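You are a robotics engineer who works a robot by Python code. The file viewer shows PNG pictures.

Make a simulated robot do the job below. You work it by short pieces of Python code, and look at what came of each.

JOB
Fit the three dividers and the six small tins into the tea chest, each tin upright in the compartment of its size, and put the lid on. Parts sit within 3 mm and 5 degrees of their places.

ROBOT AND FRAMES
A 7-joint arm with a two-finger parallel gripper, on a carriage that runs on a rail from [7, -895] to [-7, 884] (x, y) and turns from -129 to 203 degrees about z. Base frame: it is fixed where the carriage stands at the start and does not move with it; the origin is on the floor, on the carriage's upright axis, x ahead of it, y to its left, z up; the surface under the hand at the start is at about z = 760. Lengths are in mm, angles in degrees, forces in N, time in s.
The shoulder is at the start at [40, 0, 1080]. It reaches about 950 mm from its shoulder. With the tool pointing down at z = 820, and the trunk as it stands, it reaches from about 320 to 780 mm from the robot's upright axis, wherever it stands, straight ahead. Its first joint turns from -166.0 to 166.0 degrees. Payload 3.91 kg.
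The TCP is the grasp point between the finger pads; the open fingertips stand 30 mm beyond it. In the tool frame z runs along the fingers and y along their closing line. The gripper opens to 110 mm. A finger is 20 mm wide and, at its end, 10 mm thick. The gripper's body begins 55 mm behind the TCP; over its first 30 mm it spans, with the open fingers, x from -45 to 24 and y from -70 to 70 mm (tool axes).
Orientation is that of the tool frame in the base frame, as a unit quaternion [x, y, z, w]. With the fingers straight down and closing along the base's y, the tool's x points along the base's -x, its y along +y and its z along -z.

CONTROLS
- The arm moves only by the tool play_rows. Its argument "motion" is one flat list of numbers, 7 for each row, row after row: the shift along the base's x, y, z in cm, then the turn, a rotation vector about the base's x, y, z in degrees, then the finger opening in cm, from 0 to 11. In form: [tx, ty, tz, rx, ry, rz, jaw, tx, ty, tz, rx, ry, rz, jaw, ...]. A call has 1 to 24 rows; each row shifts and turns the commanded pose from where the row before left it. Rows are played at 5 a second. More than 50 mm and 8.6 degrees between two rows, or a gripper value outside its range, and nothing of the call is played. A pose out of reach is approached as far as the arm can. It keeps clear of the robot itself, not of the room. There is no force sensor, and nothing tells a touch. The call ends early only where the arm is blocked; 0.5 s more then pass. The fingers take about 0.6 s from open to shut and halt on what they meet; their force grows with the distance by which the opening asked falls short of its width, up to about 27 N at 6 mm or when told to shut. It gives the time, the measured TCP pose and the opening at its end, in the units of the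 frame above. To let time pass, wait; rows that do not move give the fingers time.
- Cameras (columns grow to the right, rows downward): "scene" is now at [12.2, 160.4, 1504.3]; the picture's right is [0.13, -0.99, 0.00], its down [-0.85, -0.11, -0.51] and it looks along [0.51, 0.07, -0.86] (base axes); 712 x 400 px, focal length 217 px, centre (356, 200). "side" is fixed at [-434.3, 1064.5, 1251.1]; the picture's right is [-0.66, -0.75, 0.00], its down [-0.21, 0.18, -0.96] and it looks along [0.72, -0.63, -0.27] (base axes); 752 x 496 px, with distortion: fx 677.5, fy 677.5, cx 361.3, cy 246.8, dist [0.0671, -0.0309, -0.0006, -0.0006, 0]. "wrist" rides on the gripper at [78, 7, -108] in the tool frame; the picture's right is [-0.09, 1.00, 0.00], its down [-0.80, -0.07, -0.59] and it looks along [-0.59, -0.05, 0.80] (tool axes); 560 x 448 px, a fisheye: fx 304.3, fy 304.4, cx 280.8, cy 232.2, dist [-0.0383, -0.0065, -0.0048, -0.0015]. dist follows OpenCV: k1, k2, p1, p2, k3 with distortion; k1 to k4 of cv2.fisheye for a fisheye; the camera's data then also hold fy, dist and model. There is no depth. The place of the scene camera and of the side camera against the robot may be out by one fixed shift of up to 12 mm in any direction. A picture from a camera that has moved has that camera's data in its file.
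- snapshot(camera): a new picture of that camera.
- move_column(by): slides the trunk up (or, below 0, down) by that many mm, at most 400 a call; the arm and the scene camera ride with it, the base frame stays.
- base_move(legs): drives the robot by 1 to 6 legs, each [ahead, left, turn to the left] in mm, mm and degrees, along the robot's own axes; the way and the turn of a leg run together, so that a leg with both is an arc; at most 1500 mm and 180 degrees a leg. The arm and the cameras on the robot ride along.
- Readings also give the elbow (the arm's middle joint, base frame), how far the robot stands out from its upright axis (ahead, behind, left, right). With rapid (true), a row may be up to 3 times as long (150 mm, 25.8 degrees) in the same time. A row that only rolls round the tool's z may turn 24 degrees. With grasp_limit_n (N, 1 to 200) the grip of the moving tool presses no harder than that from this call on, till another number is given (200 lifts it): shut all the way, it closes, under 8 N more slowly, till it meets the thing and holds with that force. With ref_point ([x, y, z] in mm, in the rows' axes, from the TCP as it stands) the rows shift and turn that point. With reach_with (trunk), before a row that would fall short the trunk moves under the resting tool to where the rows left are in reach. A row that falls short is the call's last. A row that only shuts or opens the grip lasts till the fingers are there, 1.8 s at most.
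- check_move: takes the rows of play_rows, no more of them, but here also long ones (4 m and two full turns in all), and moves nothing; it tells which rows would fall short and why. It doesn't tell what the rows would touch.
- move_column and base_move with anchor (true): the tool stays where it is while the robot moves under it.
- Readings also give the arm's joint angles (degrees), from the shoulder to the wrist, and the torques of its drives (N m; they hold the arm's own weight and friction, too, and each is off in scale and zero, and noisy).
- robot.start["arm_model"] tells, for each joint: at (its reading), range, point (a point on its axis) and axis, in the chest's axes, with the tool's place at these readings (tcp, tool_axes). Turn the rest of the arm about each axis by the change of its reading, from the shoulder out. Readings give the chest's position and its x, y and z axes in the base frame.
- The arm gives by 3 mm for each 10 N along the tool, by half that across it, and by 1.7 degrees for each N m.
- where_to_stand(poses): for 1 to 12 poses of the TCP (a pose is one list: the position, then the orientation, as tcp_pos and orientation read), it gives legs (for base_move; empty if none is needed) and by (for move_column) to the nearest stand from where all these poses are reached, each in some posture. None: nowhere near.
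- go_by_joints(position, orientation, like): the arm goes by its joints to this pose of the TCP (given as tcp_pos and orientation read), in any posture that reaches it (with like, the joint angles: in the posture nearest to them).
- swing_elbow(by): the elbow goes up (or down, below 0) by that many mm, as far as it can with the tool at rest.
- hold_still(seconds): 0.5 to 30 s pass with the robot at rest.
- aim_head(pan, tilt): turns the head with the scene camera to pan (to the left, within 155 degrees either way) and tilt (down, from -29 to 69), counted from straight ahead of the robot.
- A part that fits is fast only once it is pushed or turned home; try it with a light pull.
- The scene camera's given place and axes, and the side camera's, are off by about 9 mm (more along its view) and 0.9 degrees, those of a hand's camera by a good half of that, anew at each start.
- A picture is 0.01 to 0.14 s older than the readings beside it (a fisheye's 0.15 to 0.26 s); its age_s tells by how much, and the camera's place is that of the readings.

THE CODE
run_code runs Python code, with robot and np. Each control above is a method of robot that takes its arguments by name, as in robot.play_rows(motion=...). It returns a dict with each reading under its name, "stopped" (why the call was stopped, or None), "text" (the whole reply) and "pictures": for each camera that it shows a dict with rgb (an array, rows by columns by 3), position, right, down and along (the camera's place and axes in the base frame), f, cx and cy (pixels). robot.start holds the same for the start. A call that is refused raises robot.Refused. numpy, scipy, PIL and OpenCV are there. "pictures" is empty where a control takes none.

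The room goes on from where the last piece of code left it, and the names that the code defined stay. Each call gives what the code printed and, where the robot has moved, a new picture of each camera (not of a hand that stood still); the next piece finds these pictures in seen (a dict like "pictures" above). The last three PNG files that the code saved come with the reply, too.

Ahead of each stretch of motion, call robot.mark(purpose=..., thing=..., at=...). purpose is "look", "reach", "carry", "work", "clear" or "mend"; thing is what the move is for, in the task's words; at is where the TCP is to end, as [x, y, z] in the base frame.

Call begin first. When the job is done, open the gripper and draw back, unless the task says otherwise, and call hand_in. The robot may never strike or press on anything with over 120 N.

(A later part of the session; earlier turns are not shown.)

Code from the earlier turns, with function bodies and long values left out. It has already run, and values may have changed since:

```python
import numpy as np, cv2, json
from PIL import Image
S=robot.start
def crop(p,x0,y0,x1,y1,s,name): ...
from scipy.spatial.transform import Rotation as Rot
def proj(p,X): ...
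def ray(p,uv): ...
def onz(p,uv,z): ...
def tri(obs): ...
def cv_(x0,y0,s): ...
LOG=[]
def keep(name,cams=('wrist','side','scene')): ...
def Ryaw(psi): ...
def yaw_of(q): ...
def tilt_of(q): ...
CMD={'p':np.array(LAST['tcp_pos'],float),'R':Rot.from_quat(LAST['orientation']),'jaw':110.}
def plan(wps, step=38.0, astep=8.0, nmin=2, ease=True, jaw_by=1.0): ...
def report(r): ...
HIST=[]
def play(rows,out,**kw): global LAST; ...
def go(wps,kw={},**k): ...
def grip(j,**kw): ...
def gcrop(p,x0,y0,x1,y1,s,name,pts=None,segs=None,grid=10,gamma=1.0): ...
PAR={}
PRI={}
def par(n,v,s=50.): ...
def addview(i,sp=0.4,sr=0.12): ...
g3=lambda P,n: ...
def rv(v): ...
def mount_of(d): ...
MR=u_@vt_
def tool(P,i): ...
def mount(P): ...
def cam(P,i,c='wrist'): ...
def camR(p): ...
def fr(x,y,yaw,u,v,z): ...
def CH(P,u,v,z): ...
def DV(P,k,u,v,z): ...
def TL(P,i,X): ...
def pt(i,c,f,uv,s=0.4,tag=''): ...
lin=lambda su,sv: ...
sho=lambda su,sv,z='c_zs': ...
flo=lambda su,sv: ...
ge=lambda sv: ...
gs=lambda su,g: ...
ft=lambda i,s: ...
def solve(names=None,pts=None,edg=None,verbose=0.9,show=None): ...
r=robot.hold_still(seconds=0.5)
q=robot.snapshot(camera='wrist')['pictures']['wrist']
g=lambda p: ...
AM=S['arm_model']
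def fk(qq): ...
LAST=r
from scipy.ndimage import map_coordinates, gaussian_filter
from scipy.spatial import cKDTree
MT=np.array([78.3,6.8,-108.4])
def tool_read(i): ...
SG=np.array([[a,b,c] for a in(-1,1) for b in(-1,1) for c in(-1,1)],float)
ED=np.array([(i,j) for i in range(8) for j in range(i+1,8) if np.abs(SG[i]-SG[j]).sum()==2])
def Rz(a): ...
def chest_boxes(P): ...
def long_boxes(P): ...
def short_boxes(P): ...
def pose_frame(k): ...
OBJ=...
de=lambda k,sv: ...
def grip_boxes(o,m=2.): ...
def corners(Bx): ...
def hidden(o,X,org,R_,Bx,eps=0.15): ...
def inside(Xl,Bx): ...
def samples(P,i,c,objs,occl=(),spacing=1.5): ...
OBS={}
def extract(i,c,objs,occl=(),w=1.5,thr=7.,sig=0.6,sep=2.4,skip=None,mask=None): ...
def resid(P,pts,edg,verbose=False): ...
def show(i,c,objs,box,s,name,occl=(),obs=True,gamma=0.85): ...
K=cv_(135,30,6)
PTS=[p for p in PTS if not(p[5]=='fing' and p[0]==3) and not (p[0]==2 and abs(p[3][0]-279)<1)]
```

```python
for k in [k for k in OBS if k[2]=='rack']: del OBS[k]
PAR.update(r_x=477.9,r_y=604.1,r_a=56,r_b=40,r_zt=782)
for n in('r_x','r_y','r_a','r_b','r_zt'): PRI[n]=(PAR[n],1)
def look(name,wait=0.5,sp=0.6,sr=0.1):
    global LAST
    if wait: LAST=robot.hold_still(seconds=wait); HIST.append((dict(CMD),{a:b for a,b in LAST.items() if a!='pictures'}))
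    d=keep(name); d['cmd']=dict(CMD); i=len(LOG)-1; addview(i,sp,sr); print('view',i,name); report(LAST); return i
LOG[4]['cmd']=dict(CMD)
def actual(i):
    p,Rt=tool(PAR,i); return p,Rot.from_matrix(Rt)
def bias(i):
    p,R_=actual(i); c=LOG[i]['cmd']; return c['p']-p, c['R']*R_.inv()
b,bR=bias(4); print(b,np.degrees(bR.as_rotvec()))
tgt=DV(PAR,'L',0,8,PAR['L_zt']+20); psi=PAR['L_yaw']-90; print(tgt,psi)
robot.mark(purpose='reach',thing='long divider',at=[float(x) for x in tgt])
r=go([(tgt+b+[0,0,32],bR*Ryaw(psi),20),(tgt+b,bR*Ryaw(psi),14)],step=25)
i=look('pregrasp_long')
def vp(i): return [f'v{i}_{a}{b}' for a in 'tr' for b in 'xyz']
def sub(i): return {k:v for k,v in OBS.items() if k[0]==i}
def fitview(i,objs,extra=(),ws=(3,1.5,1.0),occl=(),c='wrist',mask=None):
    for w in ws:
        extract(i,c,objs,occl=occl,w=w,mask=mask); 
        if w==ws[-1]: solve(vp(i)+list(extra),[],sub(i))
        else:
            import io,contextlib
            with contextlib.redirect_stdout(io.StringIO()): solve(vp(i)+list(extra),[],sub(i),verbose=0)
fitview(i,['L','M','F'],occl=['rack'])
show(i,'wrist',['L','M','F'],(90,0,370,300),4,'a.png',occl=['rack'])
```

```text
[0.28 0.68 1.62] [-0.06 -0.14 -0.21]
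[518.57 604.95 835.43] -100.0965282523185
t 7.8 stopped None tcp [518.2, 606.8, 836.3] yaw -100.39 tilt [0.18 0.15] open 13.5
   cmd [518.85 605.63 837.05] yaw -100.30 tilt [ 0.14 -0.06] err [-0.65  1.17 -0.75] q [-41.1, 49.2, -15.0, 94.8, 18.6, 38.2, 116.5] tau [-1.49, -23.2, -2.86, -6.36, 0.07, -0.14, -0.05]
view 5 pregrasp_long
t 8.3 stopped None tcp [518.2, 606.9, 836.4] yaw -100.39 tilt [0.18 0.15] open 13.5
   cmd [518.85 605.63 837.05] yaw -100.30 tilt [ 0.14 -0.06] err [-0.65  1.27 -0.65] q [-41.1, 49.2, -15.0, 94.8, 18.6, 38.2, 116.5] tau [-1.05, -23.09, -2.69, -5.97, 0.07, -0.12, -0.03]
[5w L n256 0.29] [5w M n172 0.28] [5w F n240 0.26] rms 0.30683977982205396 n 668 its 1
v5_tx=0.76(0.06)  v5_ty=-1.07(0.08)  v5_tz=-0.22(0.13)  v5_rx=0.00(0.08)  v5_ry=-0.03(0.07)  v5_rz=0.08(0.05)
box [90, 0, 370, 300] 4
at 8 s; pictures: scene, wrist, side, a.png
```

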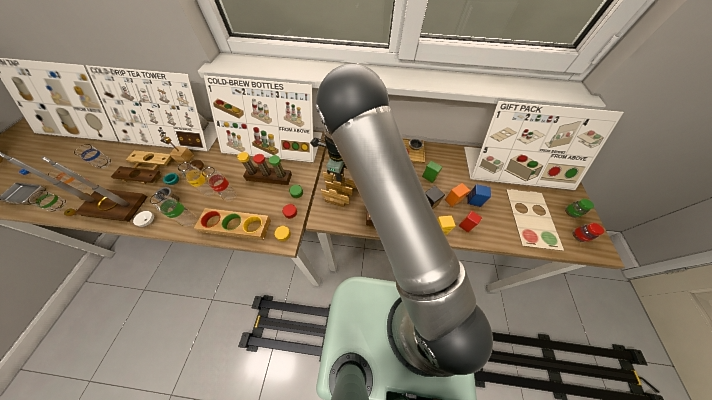

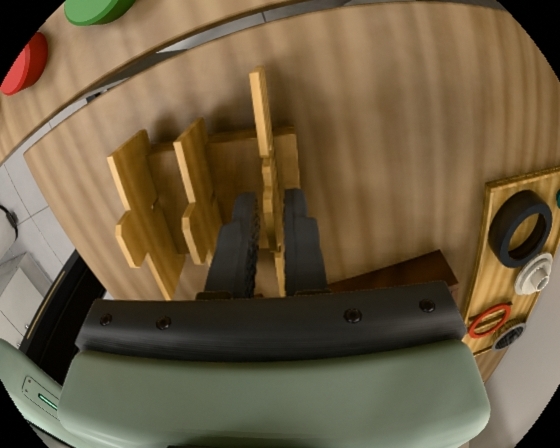

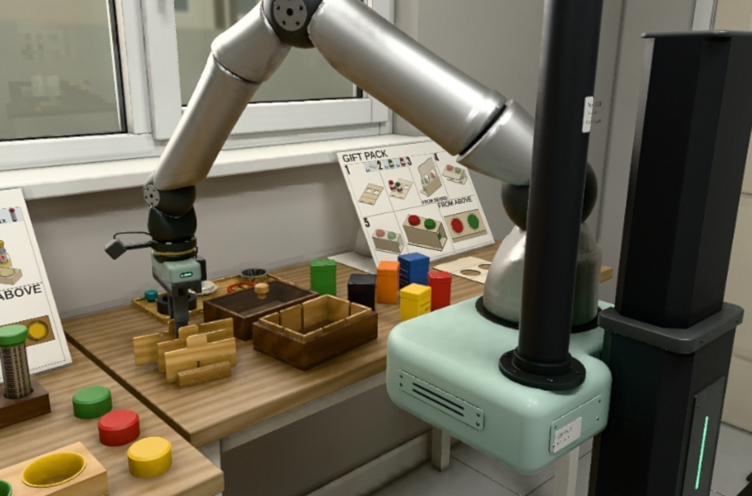

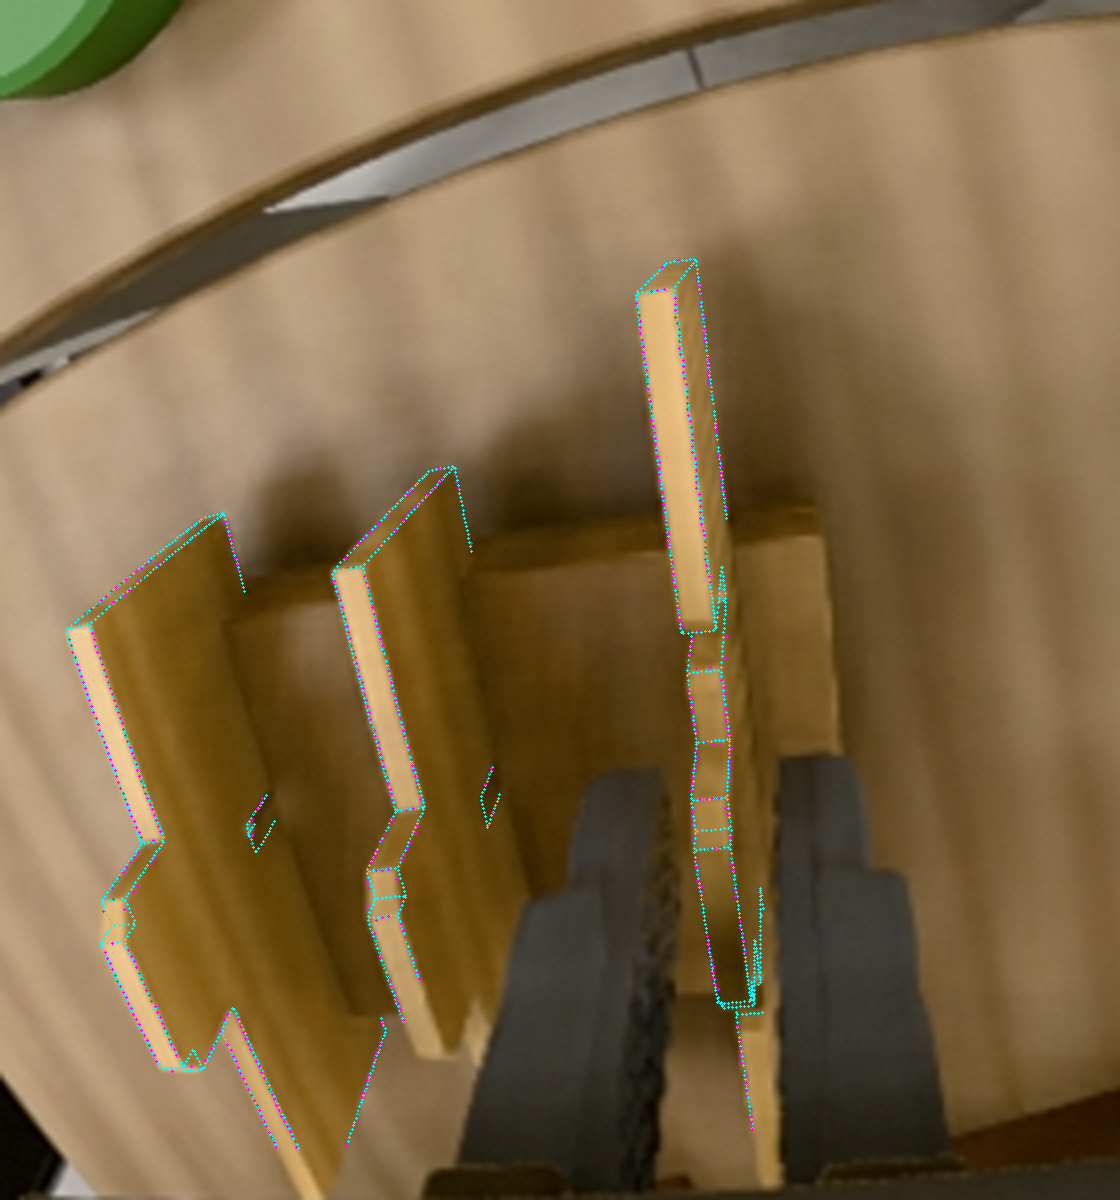

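```python
K=cv_(90,0,4)
pt(5,'wrist',ft(5,-1),K(661,768),0.6,'fing');pt(5,'wrist',ft(5,1),K(781,758),0.6,'fing')
solve(show=['m_','c_','L_','f_','z0','d_','S_'],verbose=0)
def intool(i,k):
    p,Rt=tool(PAR,i); org,R_=OBJ[k][0](PAR,i); return Rt.T@(org-p), Rt.T@R_
o,R_=intool(5,'L'); print(o); print(np.degrees(R_))
q=cam(PAR,5); p,Rt=tool(PAR,5)
for uv in (K(661,768),K(781,758)):
    d_=Rt.T@ray(q,uv)[0]; c_=Rt.T@(q['position']-p); print(c_+d_*(30-c_[2])/d_[2])
print(bias(5)[0],np.degrees(bias(5)[1].as_rotvec()))
```

```text
rms 0.23673111151465134 n 5015 its 1
m_tx=5.74(1.29)  m_rx=-0.02(0.12)  m_ty=5.87(0.42)  m_ry=0.25(0.13)  m_tz=-2.28(1.08)  m_rz=0.27(0.16)  c_x=423.19(0.72)  c_y=401.44(1.06)  c_yaw=6.99(0.16)  c_a=54.87(0.17)  c_b=81.48(0.25)  c_t=3.82(0.07)  c_zt=816.87(1.31)  c_zf=769.87(1.41)  c_zs=808.70(1.31)  z0=761.77(1.40)  c_w=7.79(0.09)  c_gu=-5.93(0.17)  c_g1=-15.41(0.21)  c_g2=37.54(0.22)  c_gw=5.19(0.29)  L_x=516.88(0.46)  L_y=597.76(1.14)  L_yaw=-10.11(0.17)  L_h=80.79(0.29)  L_zt=815.42(1.31)  f_x=9.29(1.29)  f_z=30.03(0.50)  f_d=1.12(0.21)  d_t=4.00(0.04)  d_H=47.44(0.38)  d_sw=5.04(0.35)  d_tw=29.65(0.17)  d_th=18.21(0.14)  L_s1=-14.32(0.39)  L_s2=38.03(0.26)  L_tc=11.09(0.20)  S_h=54.07(0.21)  S_s=6.05(0.29)  S_tc=5.90(0.14)  L_lean=0.06(0.13)  L_pitch=0.00(0.09)
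[-8.41  0.28 20.4 ]
[[  0.25  57.3    0.16]
 [ 57.29  -0.25   0.25]
 [  0.25   0.16 -57.3 ]]
[ 9.39 -7.99 30.  ]
[ 9.36  7.84 30.  ]
[ 0.81 -0.42  1.21] [-0.19  0.08  0.06]
at 8 s; pictures: none, as the robot has not moved
```

```python
HELD={}
def make_held(name,k,i,s_t=(1.0,0.4,1.0),s_r=(0.15,1.0,0.15),snap=True):
    o,R_=intool(i,k)
    if snap:
        R_=np.round(R_); o=o.copy(); o[1]=0
    HELD[name]=R_
    for a,v,s in zip('xyz',o,s_t): par(f'{name}_t{a}',v,s)
    for a,s in zip('xyz',s_r): par(f'{name}_r{a}',0,s)
    def frm(P,i,name=name):
        p,Rt=tool(P,i); return p+Rt@g3(P,name+'_t'), Rt@rv(g3(P,name+'_r'))@HELD[name]
    OBJ[name]=(frm,OBJ[k][1])
def hp(n): return [f'{n}_{a}{b}' for a in 'tr' for b in 'xyz']
def tool_for(name,org,R_):
    Rh=rv(g3(PAR,name+'_r'))@HELD[name]; Rt=R_@Rh.T
    return org-Rt@g3(PAR,name+'_t'), Rot.from_matrix(Rt)
make_held('hL','L',5)
r=grip(0)
b,bR=bias(5)
p_t,R_t=tool_for('hL',CH(PAR,PAR['c_gu'],0,PAR['c_zt']+PAR['d_H']+9),Rz(PAR['c_yaw'])); print(p_t,yaw_of(R_t.as_quat()))
robot.mark(purpose='carry',thing='long divider',at=[float(x) for x in p_t-[0,0,56]])
p0=CMD['p'].copy()
assert 1.0<r['opening']<5
r=go([(p0+[0,0,25],CMD['R'],0),(p0+[0,0,70],CMD['R'],0),(p0+[-15,-35,82],bR*Ryaw(-97),0),(p_t+b+[12,28,18],bR*R_t,0),(p_t+b,bR*R_t,0)],step=30)
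i=look('L_over_chest')
show(i,'wrist',['chest','hL'],(90,0,450,300),4,'a.png')
```

```text
t 8.9 stopped None tcp [518.3, 606.8, 836.4] yaw -100.39 tilt [0.18 0.15] open 3.3
   cmd [518.85 605.63 837.05] yaw -100.30 tilt [ 0.14 -0.06] err [-0.55  1.17 -0.65] q [-41.1, 49.2, -15.0, 94.8, 18.6, 38.2, 116.5] tau [-1.49, -22.46, -2.8, -6.38, 0.05, -0.15, -0.06]
[416.28 409.07 893.71] -83.01067470768234
t 11.7 stopped None tcp [417.4, 409.3, 897.6] yaw -82.78 tilt [-0.07 -0.25] open 3.3
   cmd [417.09 408.64 894.92] yaw -82.96 tilt [-0.08 -0.19] err [0.31 0.66 2.68] q [-25.1, 25.9, -14.2, 128.4, 13.2, 27.1, 83.1] tau [-1.09, -15.91, -2.13, -5.12, -0.02, 0.01, -0.13]
view 6 L_over_chest
t 12.2 stopped None tcp [417.5, 409.4, 897.7] yaw -82.78 tilt [-0.07 -0.25] open 3.3
   cmd [417.09 408.64 894.92] yaw -82.96 tilt [-0.08 -0.19] err [0.41 0.76 2.78] q [-25.1, 25.9, -14.2, 128.4, 13.2, 27.1, 83.1] tau [-1.12, -15.26, -2.37, -4.71, 0.03, -0.1, -0.02]
box [90, 0, 450, 300] 4
at 12 s; pictures: scene, wrist, side, a.png
```

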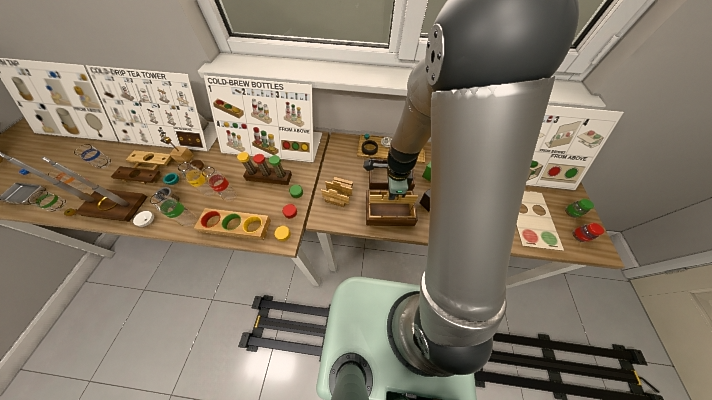

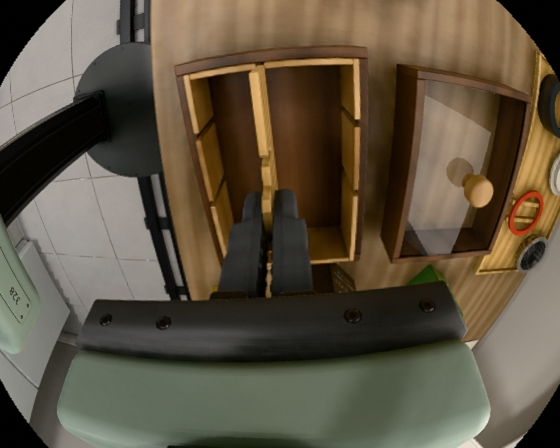

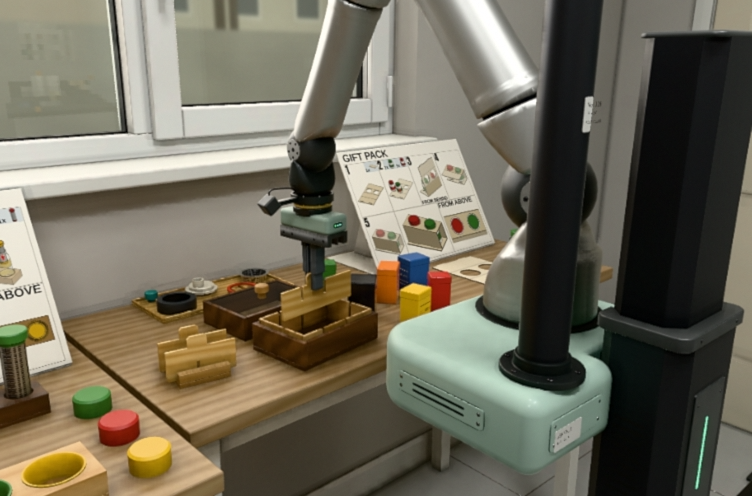

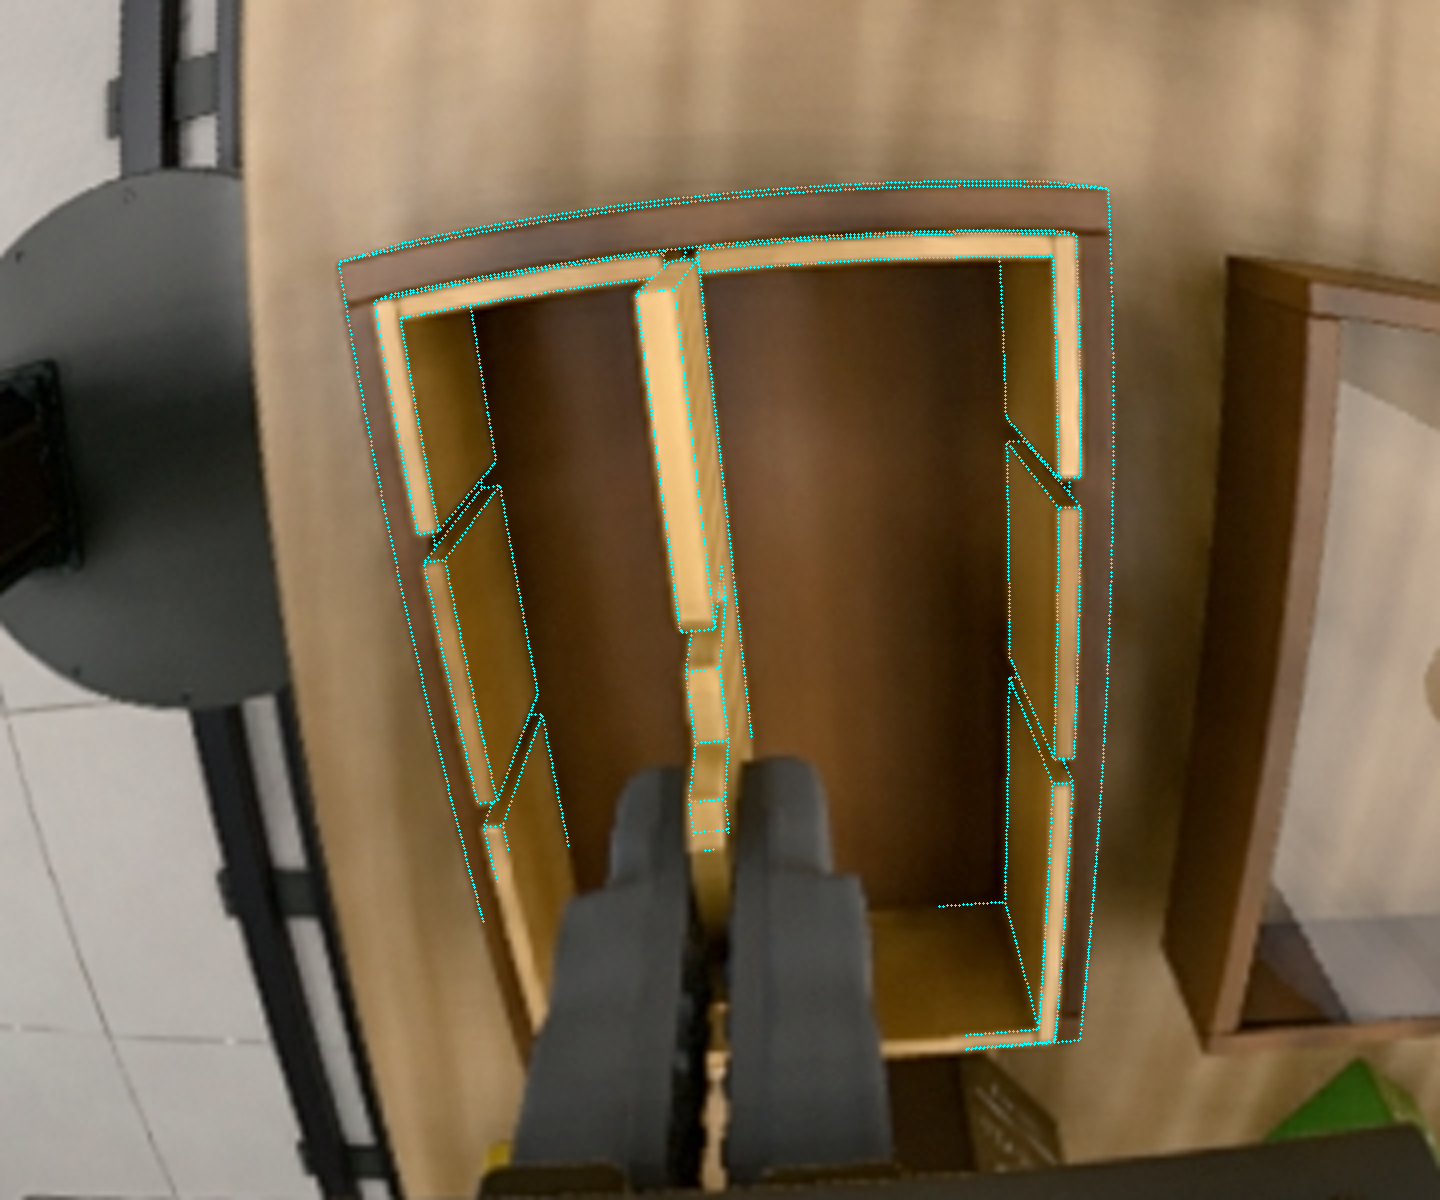

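```python
fitview(6,['chest','hL'],extra=hp('hL'))
extract(6,'side',['chest','hL'],w=1.5)
solve(show=['m_','c_','L_','hL','z0','d_','S_','v6'],verbose=0)
extract(6,'wrist',['chest','hL'],w=1.0);extract(6,'side',['chest','hL'],w=1.0)
solve(show=['m_','c_','L_','hL','z0','d_','S_','v6'],verbose=0)
def inchest(i,k):
    org,R_=OBJ[k][0](PAR,i); o,Rc=OBJ['chest'][0](PAR,i); return Rc.T@(org-o),Rc.T@R_
def divrep(i,k,h):
    o,R_=inchest(i,k); H=PAR['d_H']
    print('origin',o,'rot',np.degrees(Rot.from_matrix(R_).as_rotvec()))
    for s in(-1,1): print(' end',s,'bottom',o+R_@[0,s*h,-H],'top',o+R_@[0,s*h,0])
    print(' chest a,b,gu,g1,g2,zt,zs,zf',[round(PAR[n],2) for n in('c_a','c_b','c_gu','c_g1','c_g2','c_zt','c_zs','c_zf')])
divrep(6,'hL',PAR['L_h'])
print(bias(6)[0],np.degrees(bias(6)[1].as_rotvec()))
show(6,'side',['chest','hL'],(245,260,385,375),10,'a.png')
gcrop(LOG[6]['wrist'],230,40,290,90,20,'b.png',gamma=0.7)
show(6,'wrist',['chest','hL'],(230,40,290,90),20,'c.png')
```

```text
[6w chest n970 0.30] [6w hL n237 0.27] rms 0.23581962436285836 n 1207 its 1
v6_tx=0.07(0.14)  v6_ty=0.11(0.13)  v6_tz=-0.72(0.12)  v6_rx=-0.11(0.07)  v6_ry=-0.08(0.08)  v6_rz=0.01(0.04)  hL_tx=-8.22(0.17)  hL_ty=-0.22(0.08)  hL_tz=20.35(0.52)  hL_rx=0.00(0.09)  hL_ry=0.21(0.47)  hL_rz=0.04(0.10)
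rms 0.23353690042605818 n 6486 its 1
m_tx=5.87(0.83)  m_rx=-0.06(0.09)  m_ty=5.72(0.31)  m_ry=0.15(0.10)  m_tz=-2.23(0.78)  m_rz=0.22(0.11)  c_x=423.31(0.47)  c_y=401.24(0.74)  c_yaw=7.03(0.11)  c_a=54.81(0.13)  c_b=81.39(0.20)  c_t=3.79(0.05)  c_zt=817.42(0.89)  c_zf=770.40(0.97)  c_zs=809.13(0.89)  z0=762.16(0.96)  c_w=7.87(0.08)  c_gu=-5.93(0.17)  c_g1=-15.31(0.17)  c_g2=37.59(0.15)  c_gw=5.26(0.19)  L_x=516.86(0.41)  L_y=597.61(0.81)  L_yaw=-10.08(0.12)  L_h=80.82(0.22)  L_zt=815.73(0.89)  d_t=4.01(0.03)  d_H=47.37(0.32)  d_sw=4.99(0.34)  d_tw=29.66(0.16)  d_th=18.19(0.13)  L_s1=-14.43(0.36)  L_s2=38.12(0.24)  L_tc=11.12(0.17)  S_h=54.09(0.17)  S_s=6.07(0.29)  S_tc=5.93(0.14)  L_lean=0.02(0.12)  L_pitch=-0.00(0.09)  hL_tx=-8.40(0.70)  hL_ty=-0.22(0.16)  hL_tz=20.37(0.76)  hL_rx=-0.03(0.10)  hL_ry=0.23(0.29)  hL_rz=0.04(0.11)  v6_tx=0.09(0.41)  v6_rx=-0.04(0.08)  v6_ty=-0.03(0.43)  v6_ry=-0.05(0.08)  v6_tz=-0.43(0.39)  v6_rz=0.01(0.07)
rms 0.23225121907328253 n 6484 its 1
m_tx=5.86(0.83)  m_rx=-0.06(0.09)  m_ty=5.73(0.31)  m_ry=0.16(0.10)  m_tz=-2.25(0.78)  m_rz=0.22(0.11)  c_x=423.31(0.47)  c_y=401.25(0.74)  c_yaw=7.03(0.11)  c_a=54.80(0.13)  c_b=81.36(0.20)  c_t=3.78(0.06)  c_zt=817.45(0.89)  c_zf=770.42(0.97)  c_zs=809.10(0.89)  z0=762.16(0.96)  c_w=7.90(0.08)  c_gu=-5.93(0.17)  c_g1=-15.30(0.17)  c_g2=37.61(0.16)  c_gw=5.26(0.19)  L_x=516.86(0.41)  L_y=597.62(0.81)  L_yaw=-10.08(0.12)  L_h=80.82(0.22)  L_zt=815.74(0.89)  d_t=4.01(0.03)  d_H=47.38(0.32)  d_sw=4.99(0.34)  d_tw=29.66(0.16)  d_th=18.19(0.13)  L_s1=-14.43(0.36)  L_s2=38.12(0.24)  L_tc=11.12(0.17)  S_h=54.09(0.17)  S_s=6.07(0.29)  S_tc=5.93(0.14)  L_lean=0.02(0.12)  L_pitch=-0.00(0.09)  hL_tx=-8.42(0.70)  hL_ty=-0.23(0.16)  hL_tz=20.38(0.76)  hL_rx=-0.03(0.10)  hL_ry=0.16(0.30)  hL_rz=0.04(0.11)  v6_tx=0.09(0.41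)  v6_rx=-0.04(0.08)  v6_ty=-0.02(0.43)  v6_ry=-0.05(0.08)  v6_tz=-0.40(0.39)  v6_rz=0.01(0.07)
origin [ -4.51   0.49 876.75] rot [-0.17 -0.04  0.14]
 end -1 bottom [ -4.27 -80.47 829.62] top [ -4.31 -80.32 877.  ]
 end 1 bottom [ -4.68  81.17 829.13] top [ -4.72  81.31 876.51]
 chest a,b,gu,g1,g2,zt,zs,zf [54.8, 81.36, -5.93, -15.3, 37.61, 817.45, 809.1, 770.42]
[-0.83 -1.04 -2.16] [ 0.15  0.13 -0.17]
box [245, 260, 385, 375] 10
box [230, 40, 290, 90] 20
at 12 s; pictures: a.png, b.png, c.png
```

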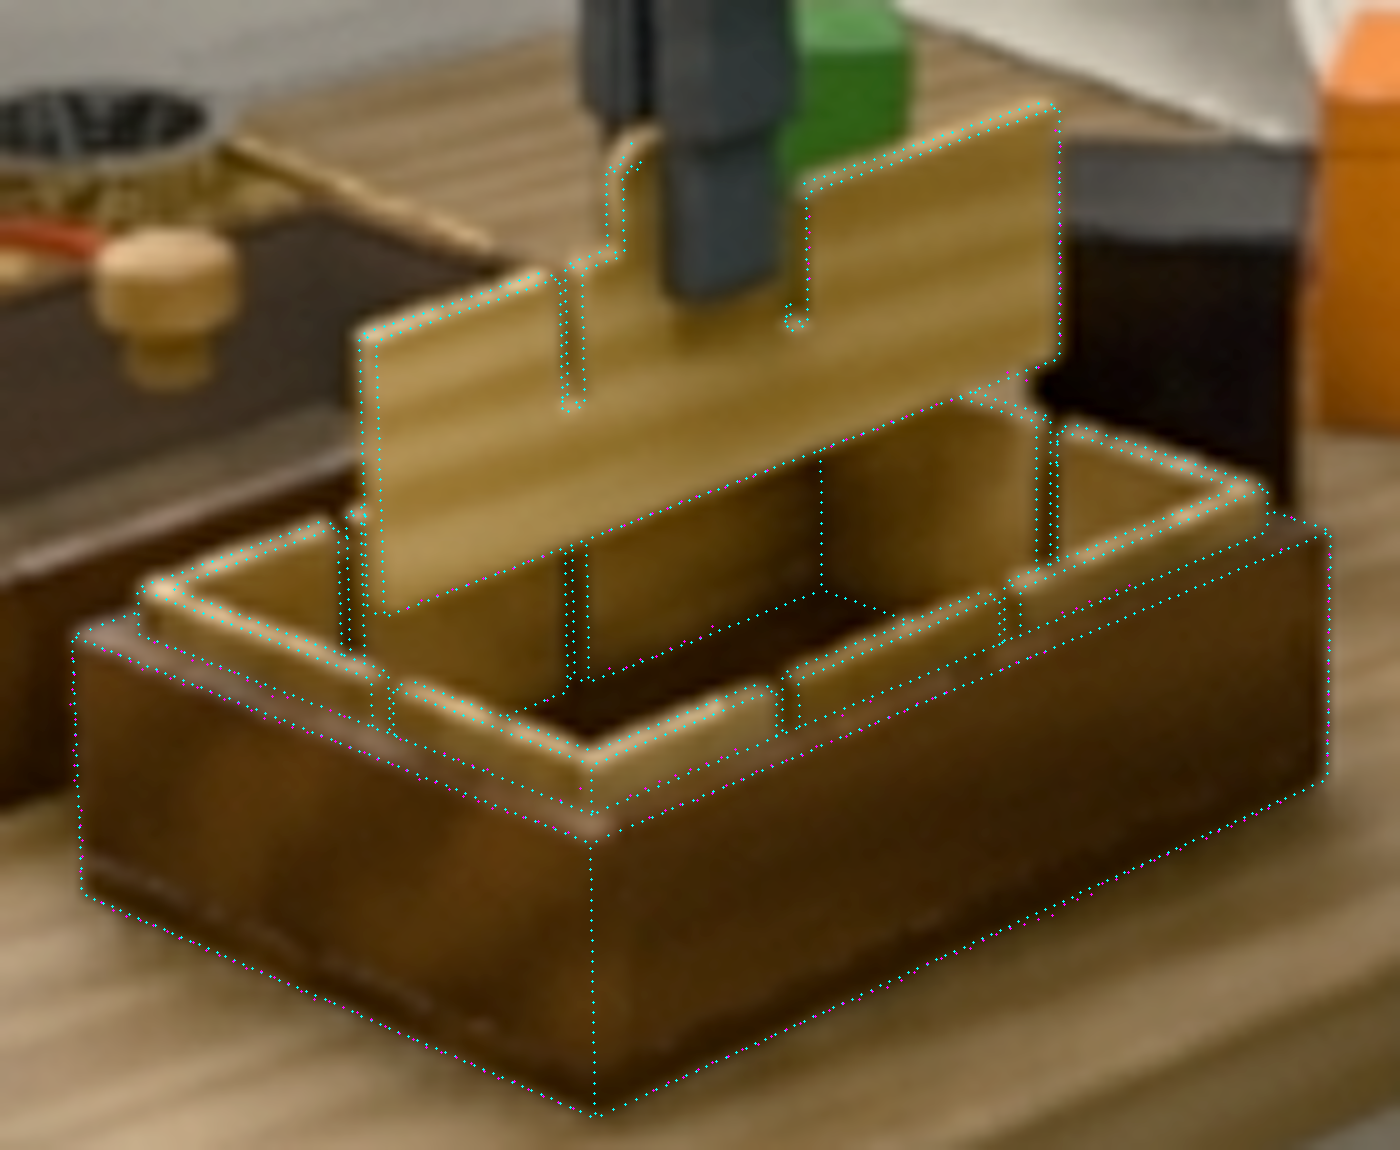

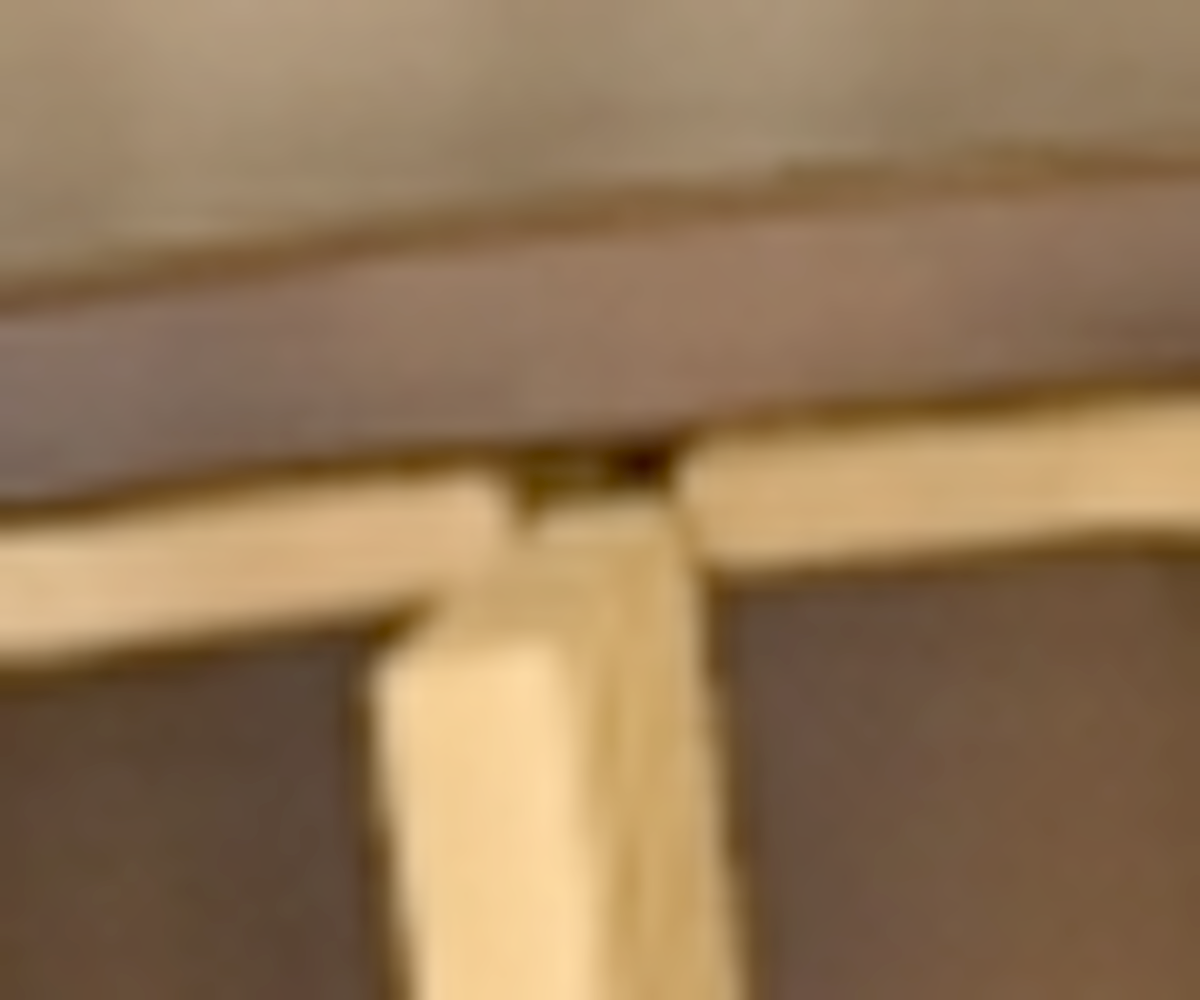

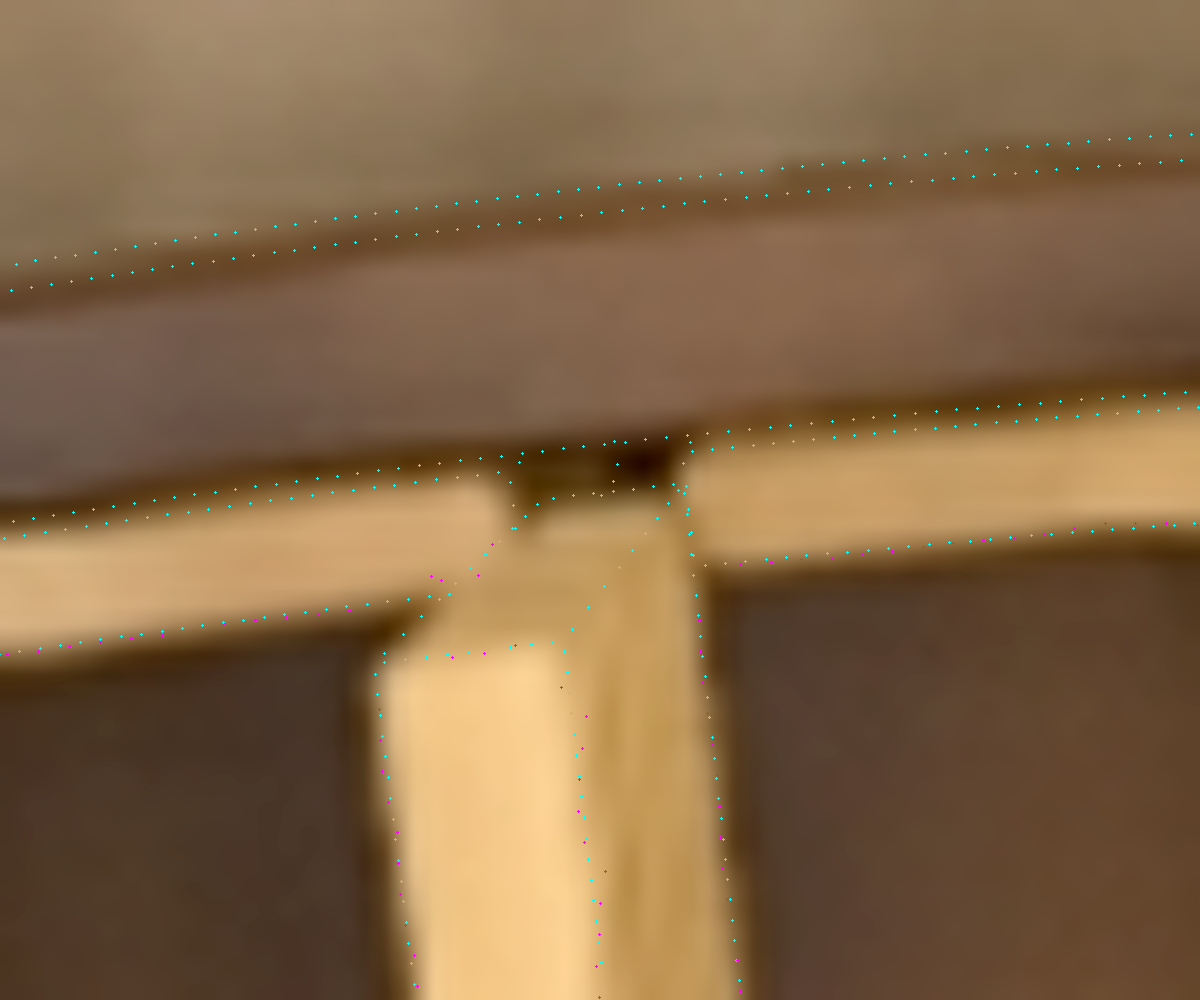

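```python
def cmd_for(name,i,org,R_):
    p_t,R_t=tool_for(name,org,R_); b,bR=bias(i); return p_t+b,bR*R_t
pc,Rc=cmd_for('hL',6,CH(PAR,PAR['c_gu'],0,PAR['c_zt']+PAR['d_H']+3.5),Rz(PAR['c_yaw']))
print(pc-CMD['p'])
r=go([(pc,Rc,0)],nmin=2)
i=look('L_low')
fitview(i,['chest','hL'])
divrep(i,'hL',PAR['L_h'])
print(bias(i)[0],np.degrees(bias(i)[1].as_rotvec()))
show(i,'side',['chest','hL'],(245,260,385,375),10,'a.png')
gcrop(LOG[i]['wrist'],230,40,290,90,20,'b.png',gamma=0.7)
```

```text
[-1.3  -0.72 -8.39]
t 13.0 stopped None tcp [415.5, 407.5, 887.0] yaw -83.19 tilt [-0.18  0.31] open 3.3
   cmd [415.79 407.92 886.53] yaw -83.10 tilt [-0.15 -0.02] err [-0.29 -0.42  0.47] q [-23.7, 27.0, -13.1, 129.0, 14.5, 25.4, 81.9] tau [-1.85, -15.92, -2.52, -4.31, 0.13, -0.12, -0.09]
view 7 L_low
t 13.5 stopped None tcp [415.5, 407.7, 886.9] yaw -83.03 tilt [-0.09  0.08] open 3.3
   cmd [415.79 407.92 886.53] yaw -83.10 tilt [-0.15 -0.02] err [-0.29 -0.22  0.37] q [-24.0, 27.1, -13.2, 129.0, 14.3, 25.4, 82.0] tau [-1.48, -16.09, -1.8, -4.6, 0.1, -0.09, -0.09]
[7w chest n1011 0.28] [7w hL n237 0.25] rms 0.21780094403660957 n 1248 its 0
v7_tx=-0.18(0.13)  v7_ty=0.15(0.11)  v7_tz=-0.75(0.11)  v7_rx=-0.03(0.07)  v7_ry=-0.05(0.08)  v7_rz=0.03(0.04)
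origin [ -7.52  -0.74 866.07] rot [ 0.18  0.03 -0.08]
 end -1 bottom [ -7.66 -81.41 818.45] top [ -7.64 -81.56 865.83]
 end 1 bottom [ -7.43  80.22 818.94] top [ -7.41  80.08 866.32]
 chest a,b,gu,g1,g2,zt,zs,zf [54.8, 81.36, -5.93, -15.3, 37.61, 817.45, 809.1, 770.42]
[ 0.63 -0.06  0.08] [-0.02  0.08 -0.09]
box [245, 260, 385, 375] 10
at 13 s; pictures: scene, wrist, side, a.png, b.png
```

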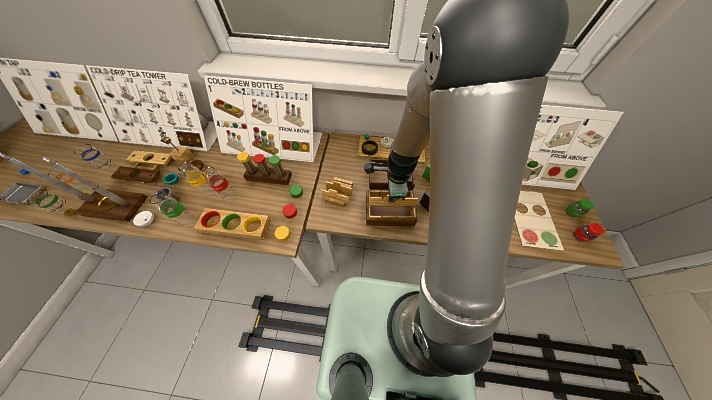

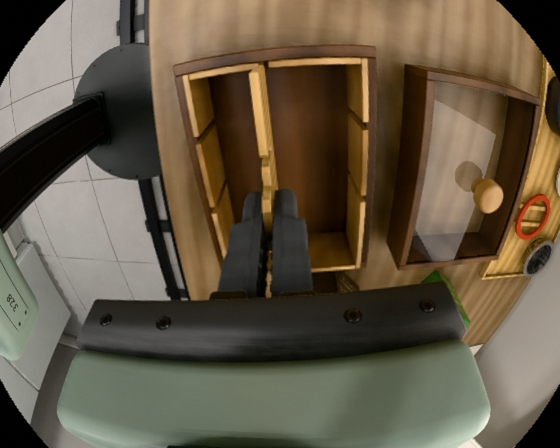

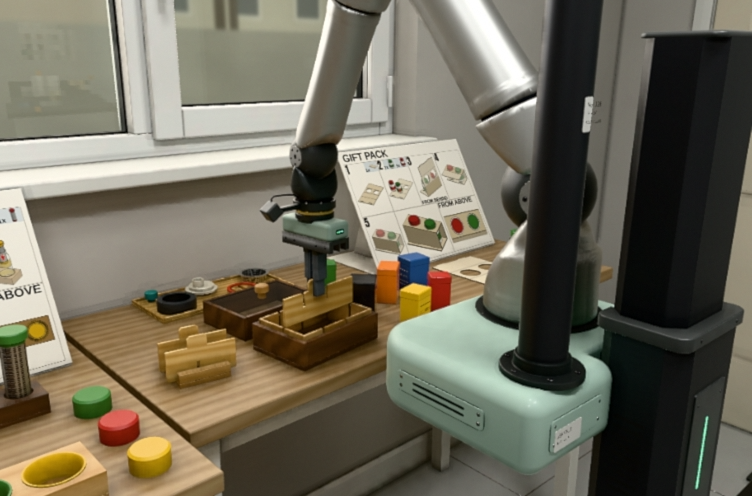

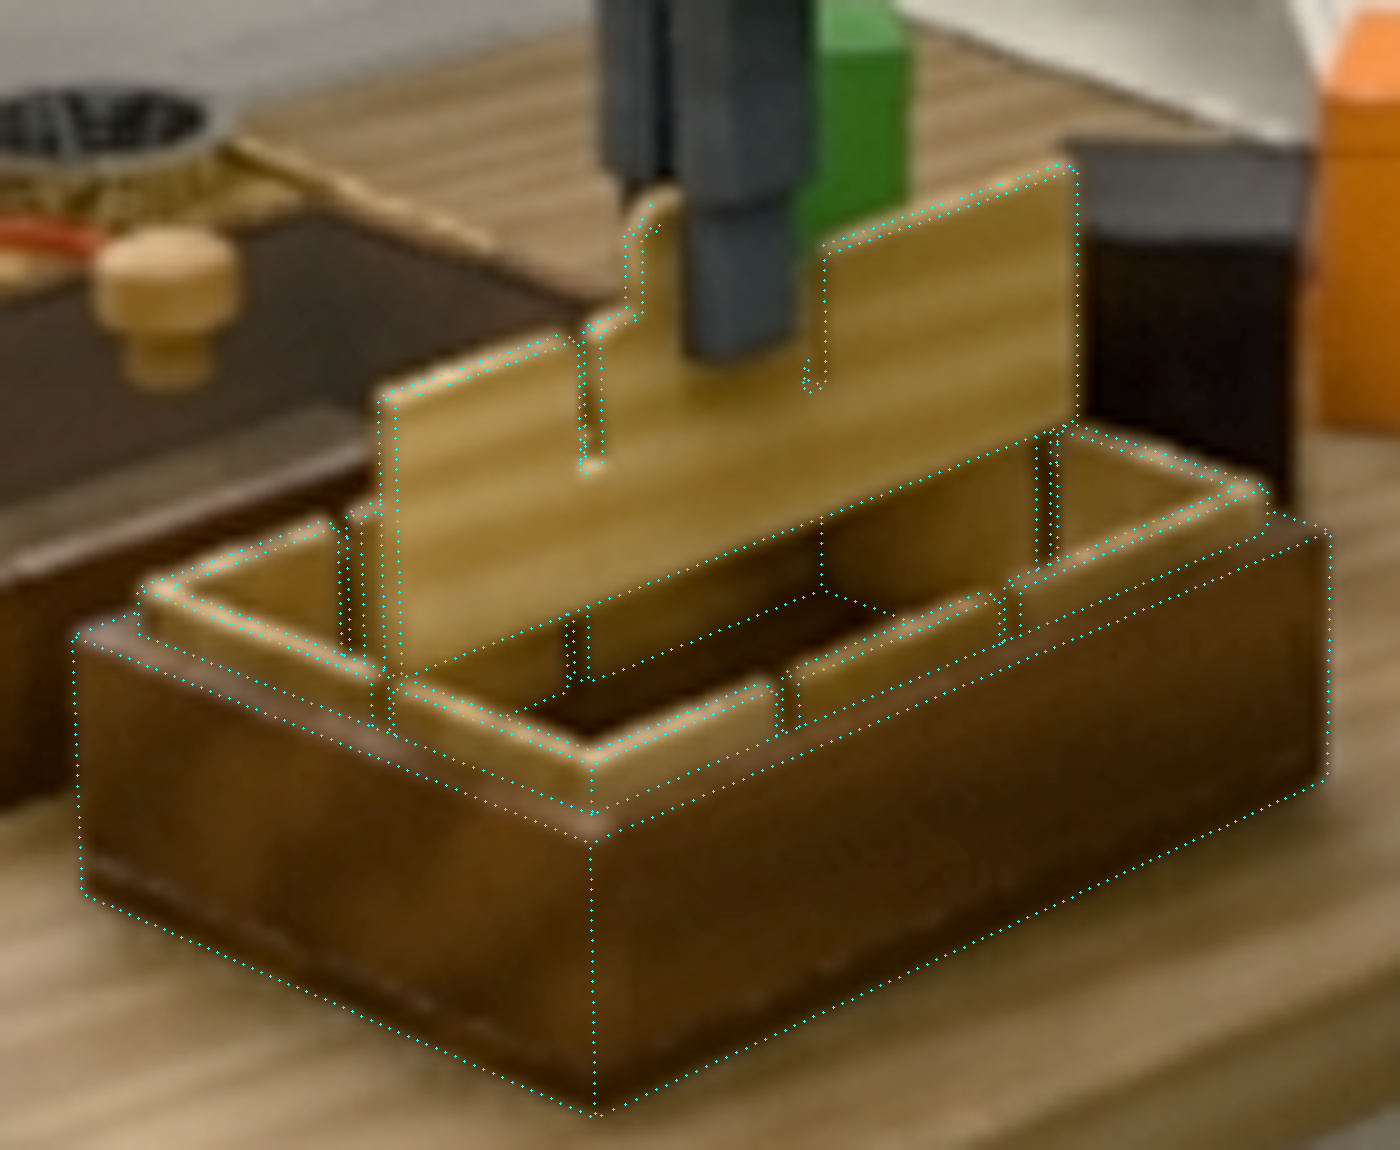

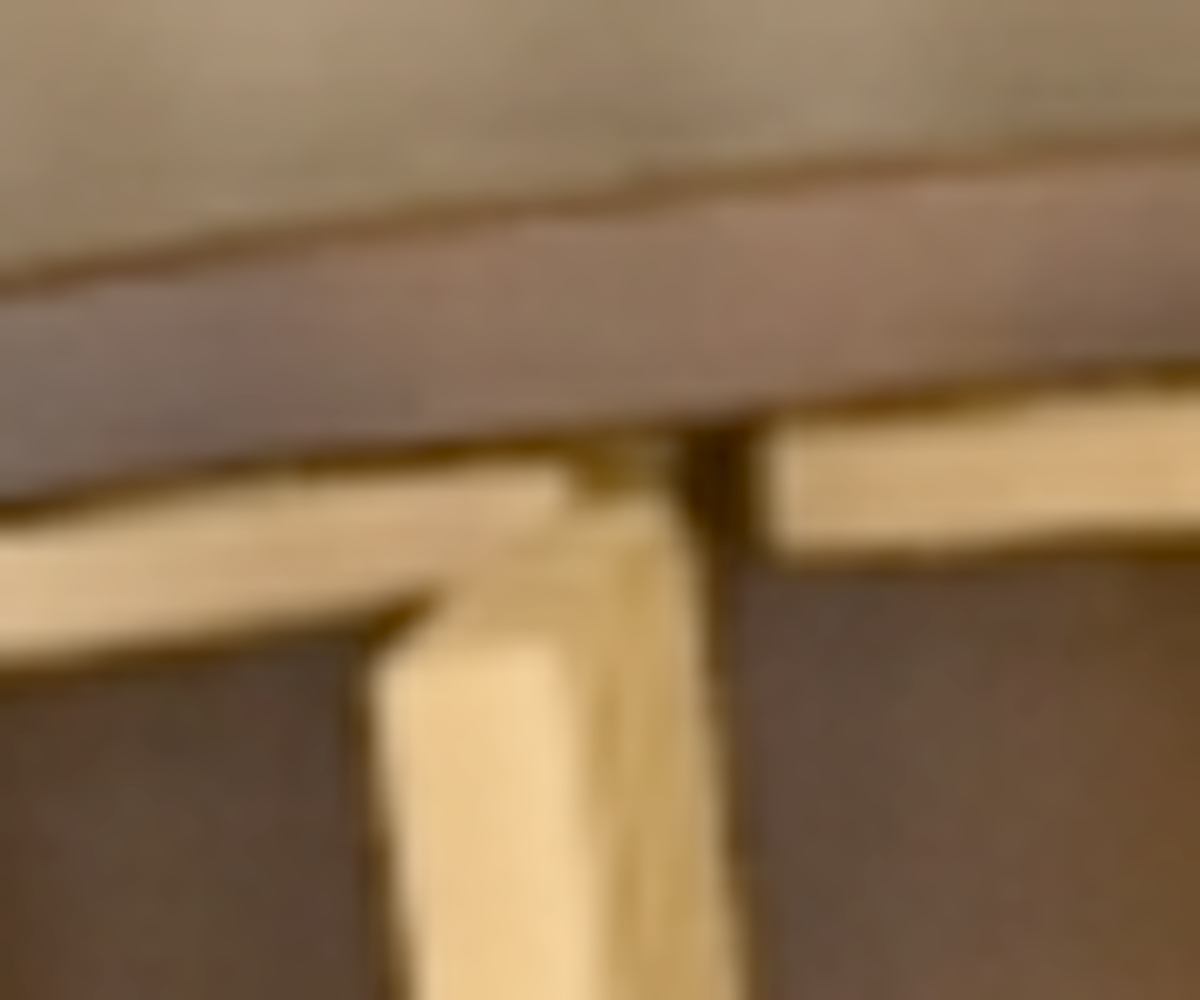

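```python
pc,Rc=cmd_for('hL',7,CH(PAR,PAR['c_gu'],0,PAR['c_zt']+PAR['d_H']+1.3),Rz(PAR['c_yaw']))
print(pc-CMD['p'])
r=go([(pc,Rc,0)],nmin=1,ease=False)
i=look('L_low2')
fitview(i,['chest','hL'])
divrep(i,'hL',PAR['L_h'])
print(bias(i)[0],np.degrees(bias(i)[1].as_rotvec()))
gcrop(LOG[i]['wrist'],230,40,290,90,20,'b.png',gamma=0.7)
```

```text
[1.46 0.99 0.04]
t 13.8 stopped None tcp [416.8, 409.1, 887.3] yaw -83.03 tilt [-0.09  0.08] open 3.3
   cmd [417.25 408.91 886.56] yaw -83.02 tilt [-0.1  -0.19] err [-0.45  0.19  0.74] q [-23.9, 27.2, -13.2, 128.8, 14.3, 25.5, 82.0] tau [-1.05, -15.71, -1.61, -4.94, 0.12, -0.02, -0.04]
view 8 L_low2
t 14.3 stopped None tcp [416.7, 409.0, 887.3] yaw -83.03 tilt [-0.09  0.08] open 3.3
   cmd [417.25 408.91 886.56] yaw -83.02 tilt [-0.1  -0.19] err [-0.55  0.09  0.74] q [-23.9, 27.2, -13.2, 128.8, 14.3, 25.5, 82.0] tau [-1.69, -15.85, -1.8, -4.06, 0.1, -0.17, -0.14]
[8w chest n1016 0.26] [8w hL n235 0.26] rms 0.21161491824414838 n 1251 its 0
v8_tx=-0.12(0.13)  v8_ty=-0.38(0.11)  v8_tz=-1.27(0.11)  v8_rx=-0.03(0.07)  v8_ry=-0.02(0.08)  v8_rz=-0.01(0.04)
origin [ -6.41  -0.71 866.01] rot [ 0.15  0.04 -0.11]
 end -1 bottom [ -6.59 -81.4  818.41] top [ -6.56 -81.53 865.79]
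 end 1 bottom [ -6.28  80.23 818.84] top [ -6.25  80.1  866.22]
 chest a,b,gu,g1,g2,zt,zs,zf [54.8, 81.36, -5.93, -15.3, 37.61, 817.45, 809.1, 770.42]
[0.98 0.76 0.18] [-0.17  0.03  0.02]
at 14 s; pictures: scene, wrist, side, b.png
```

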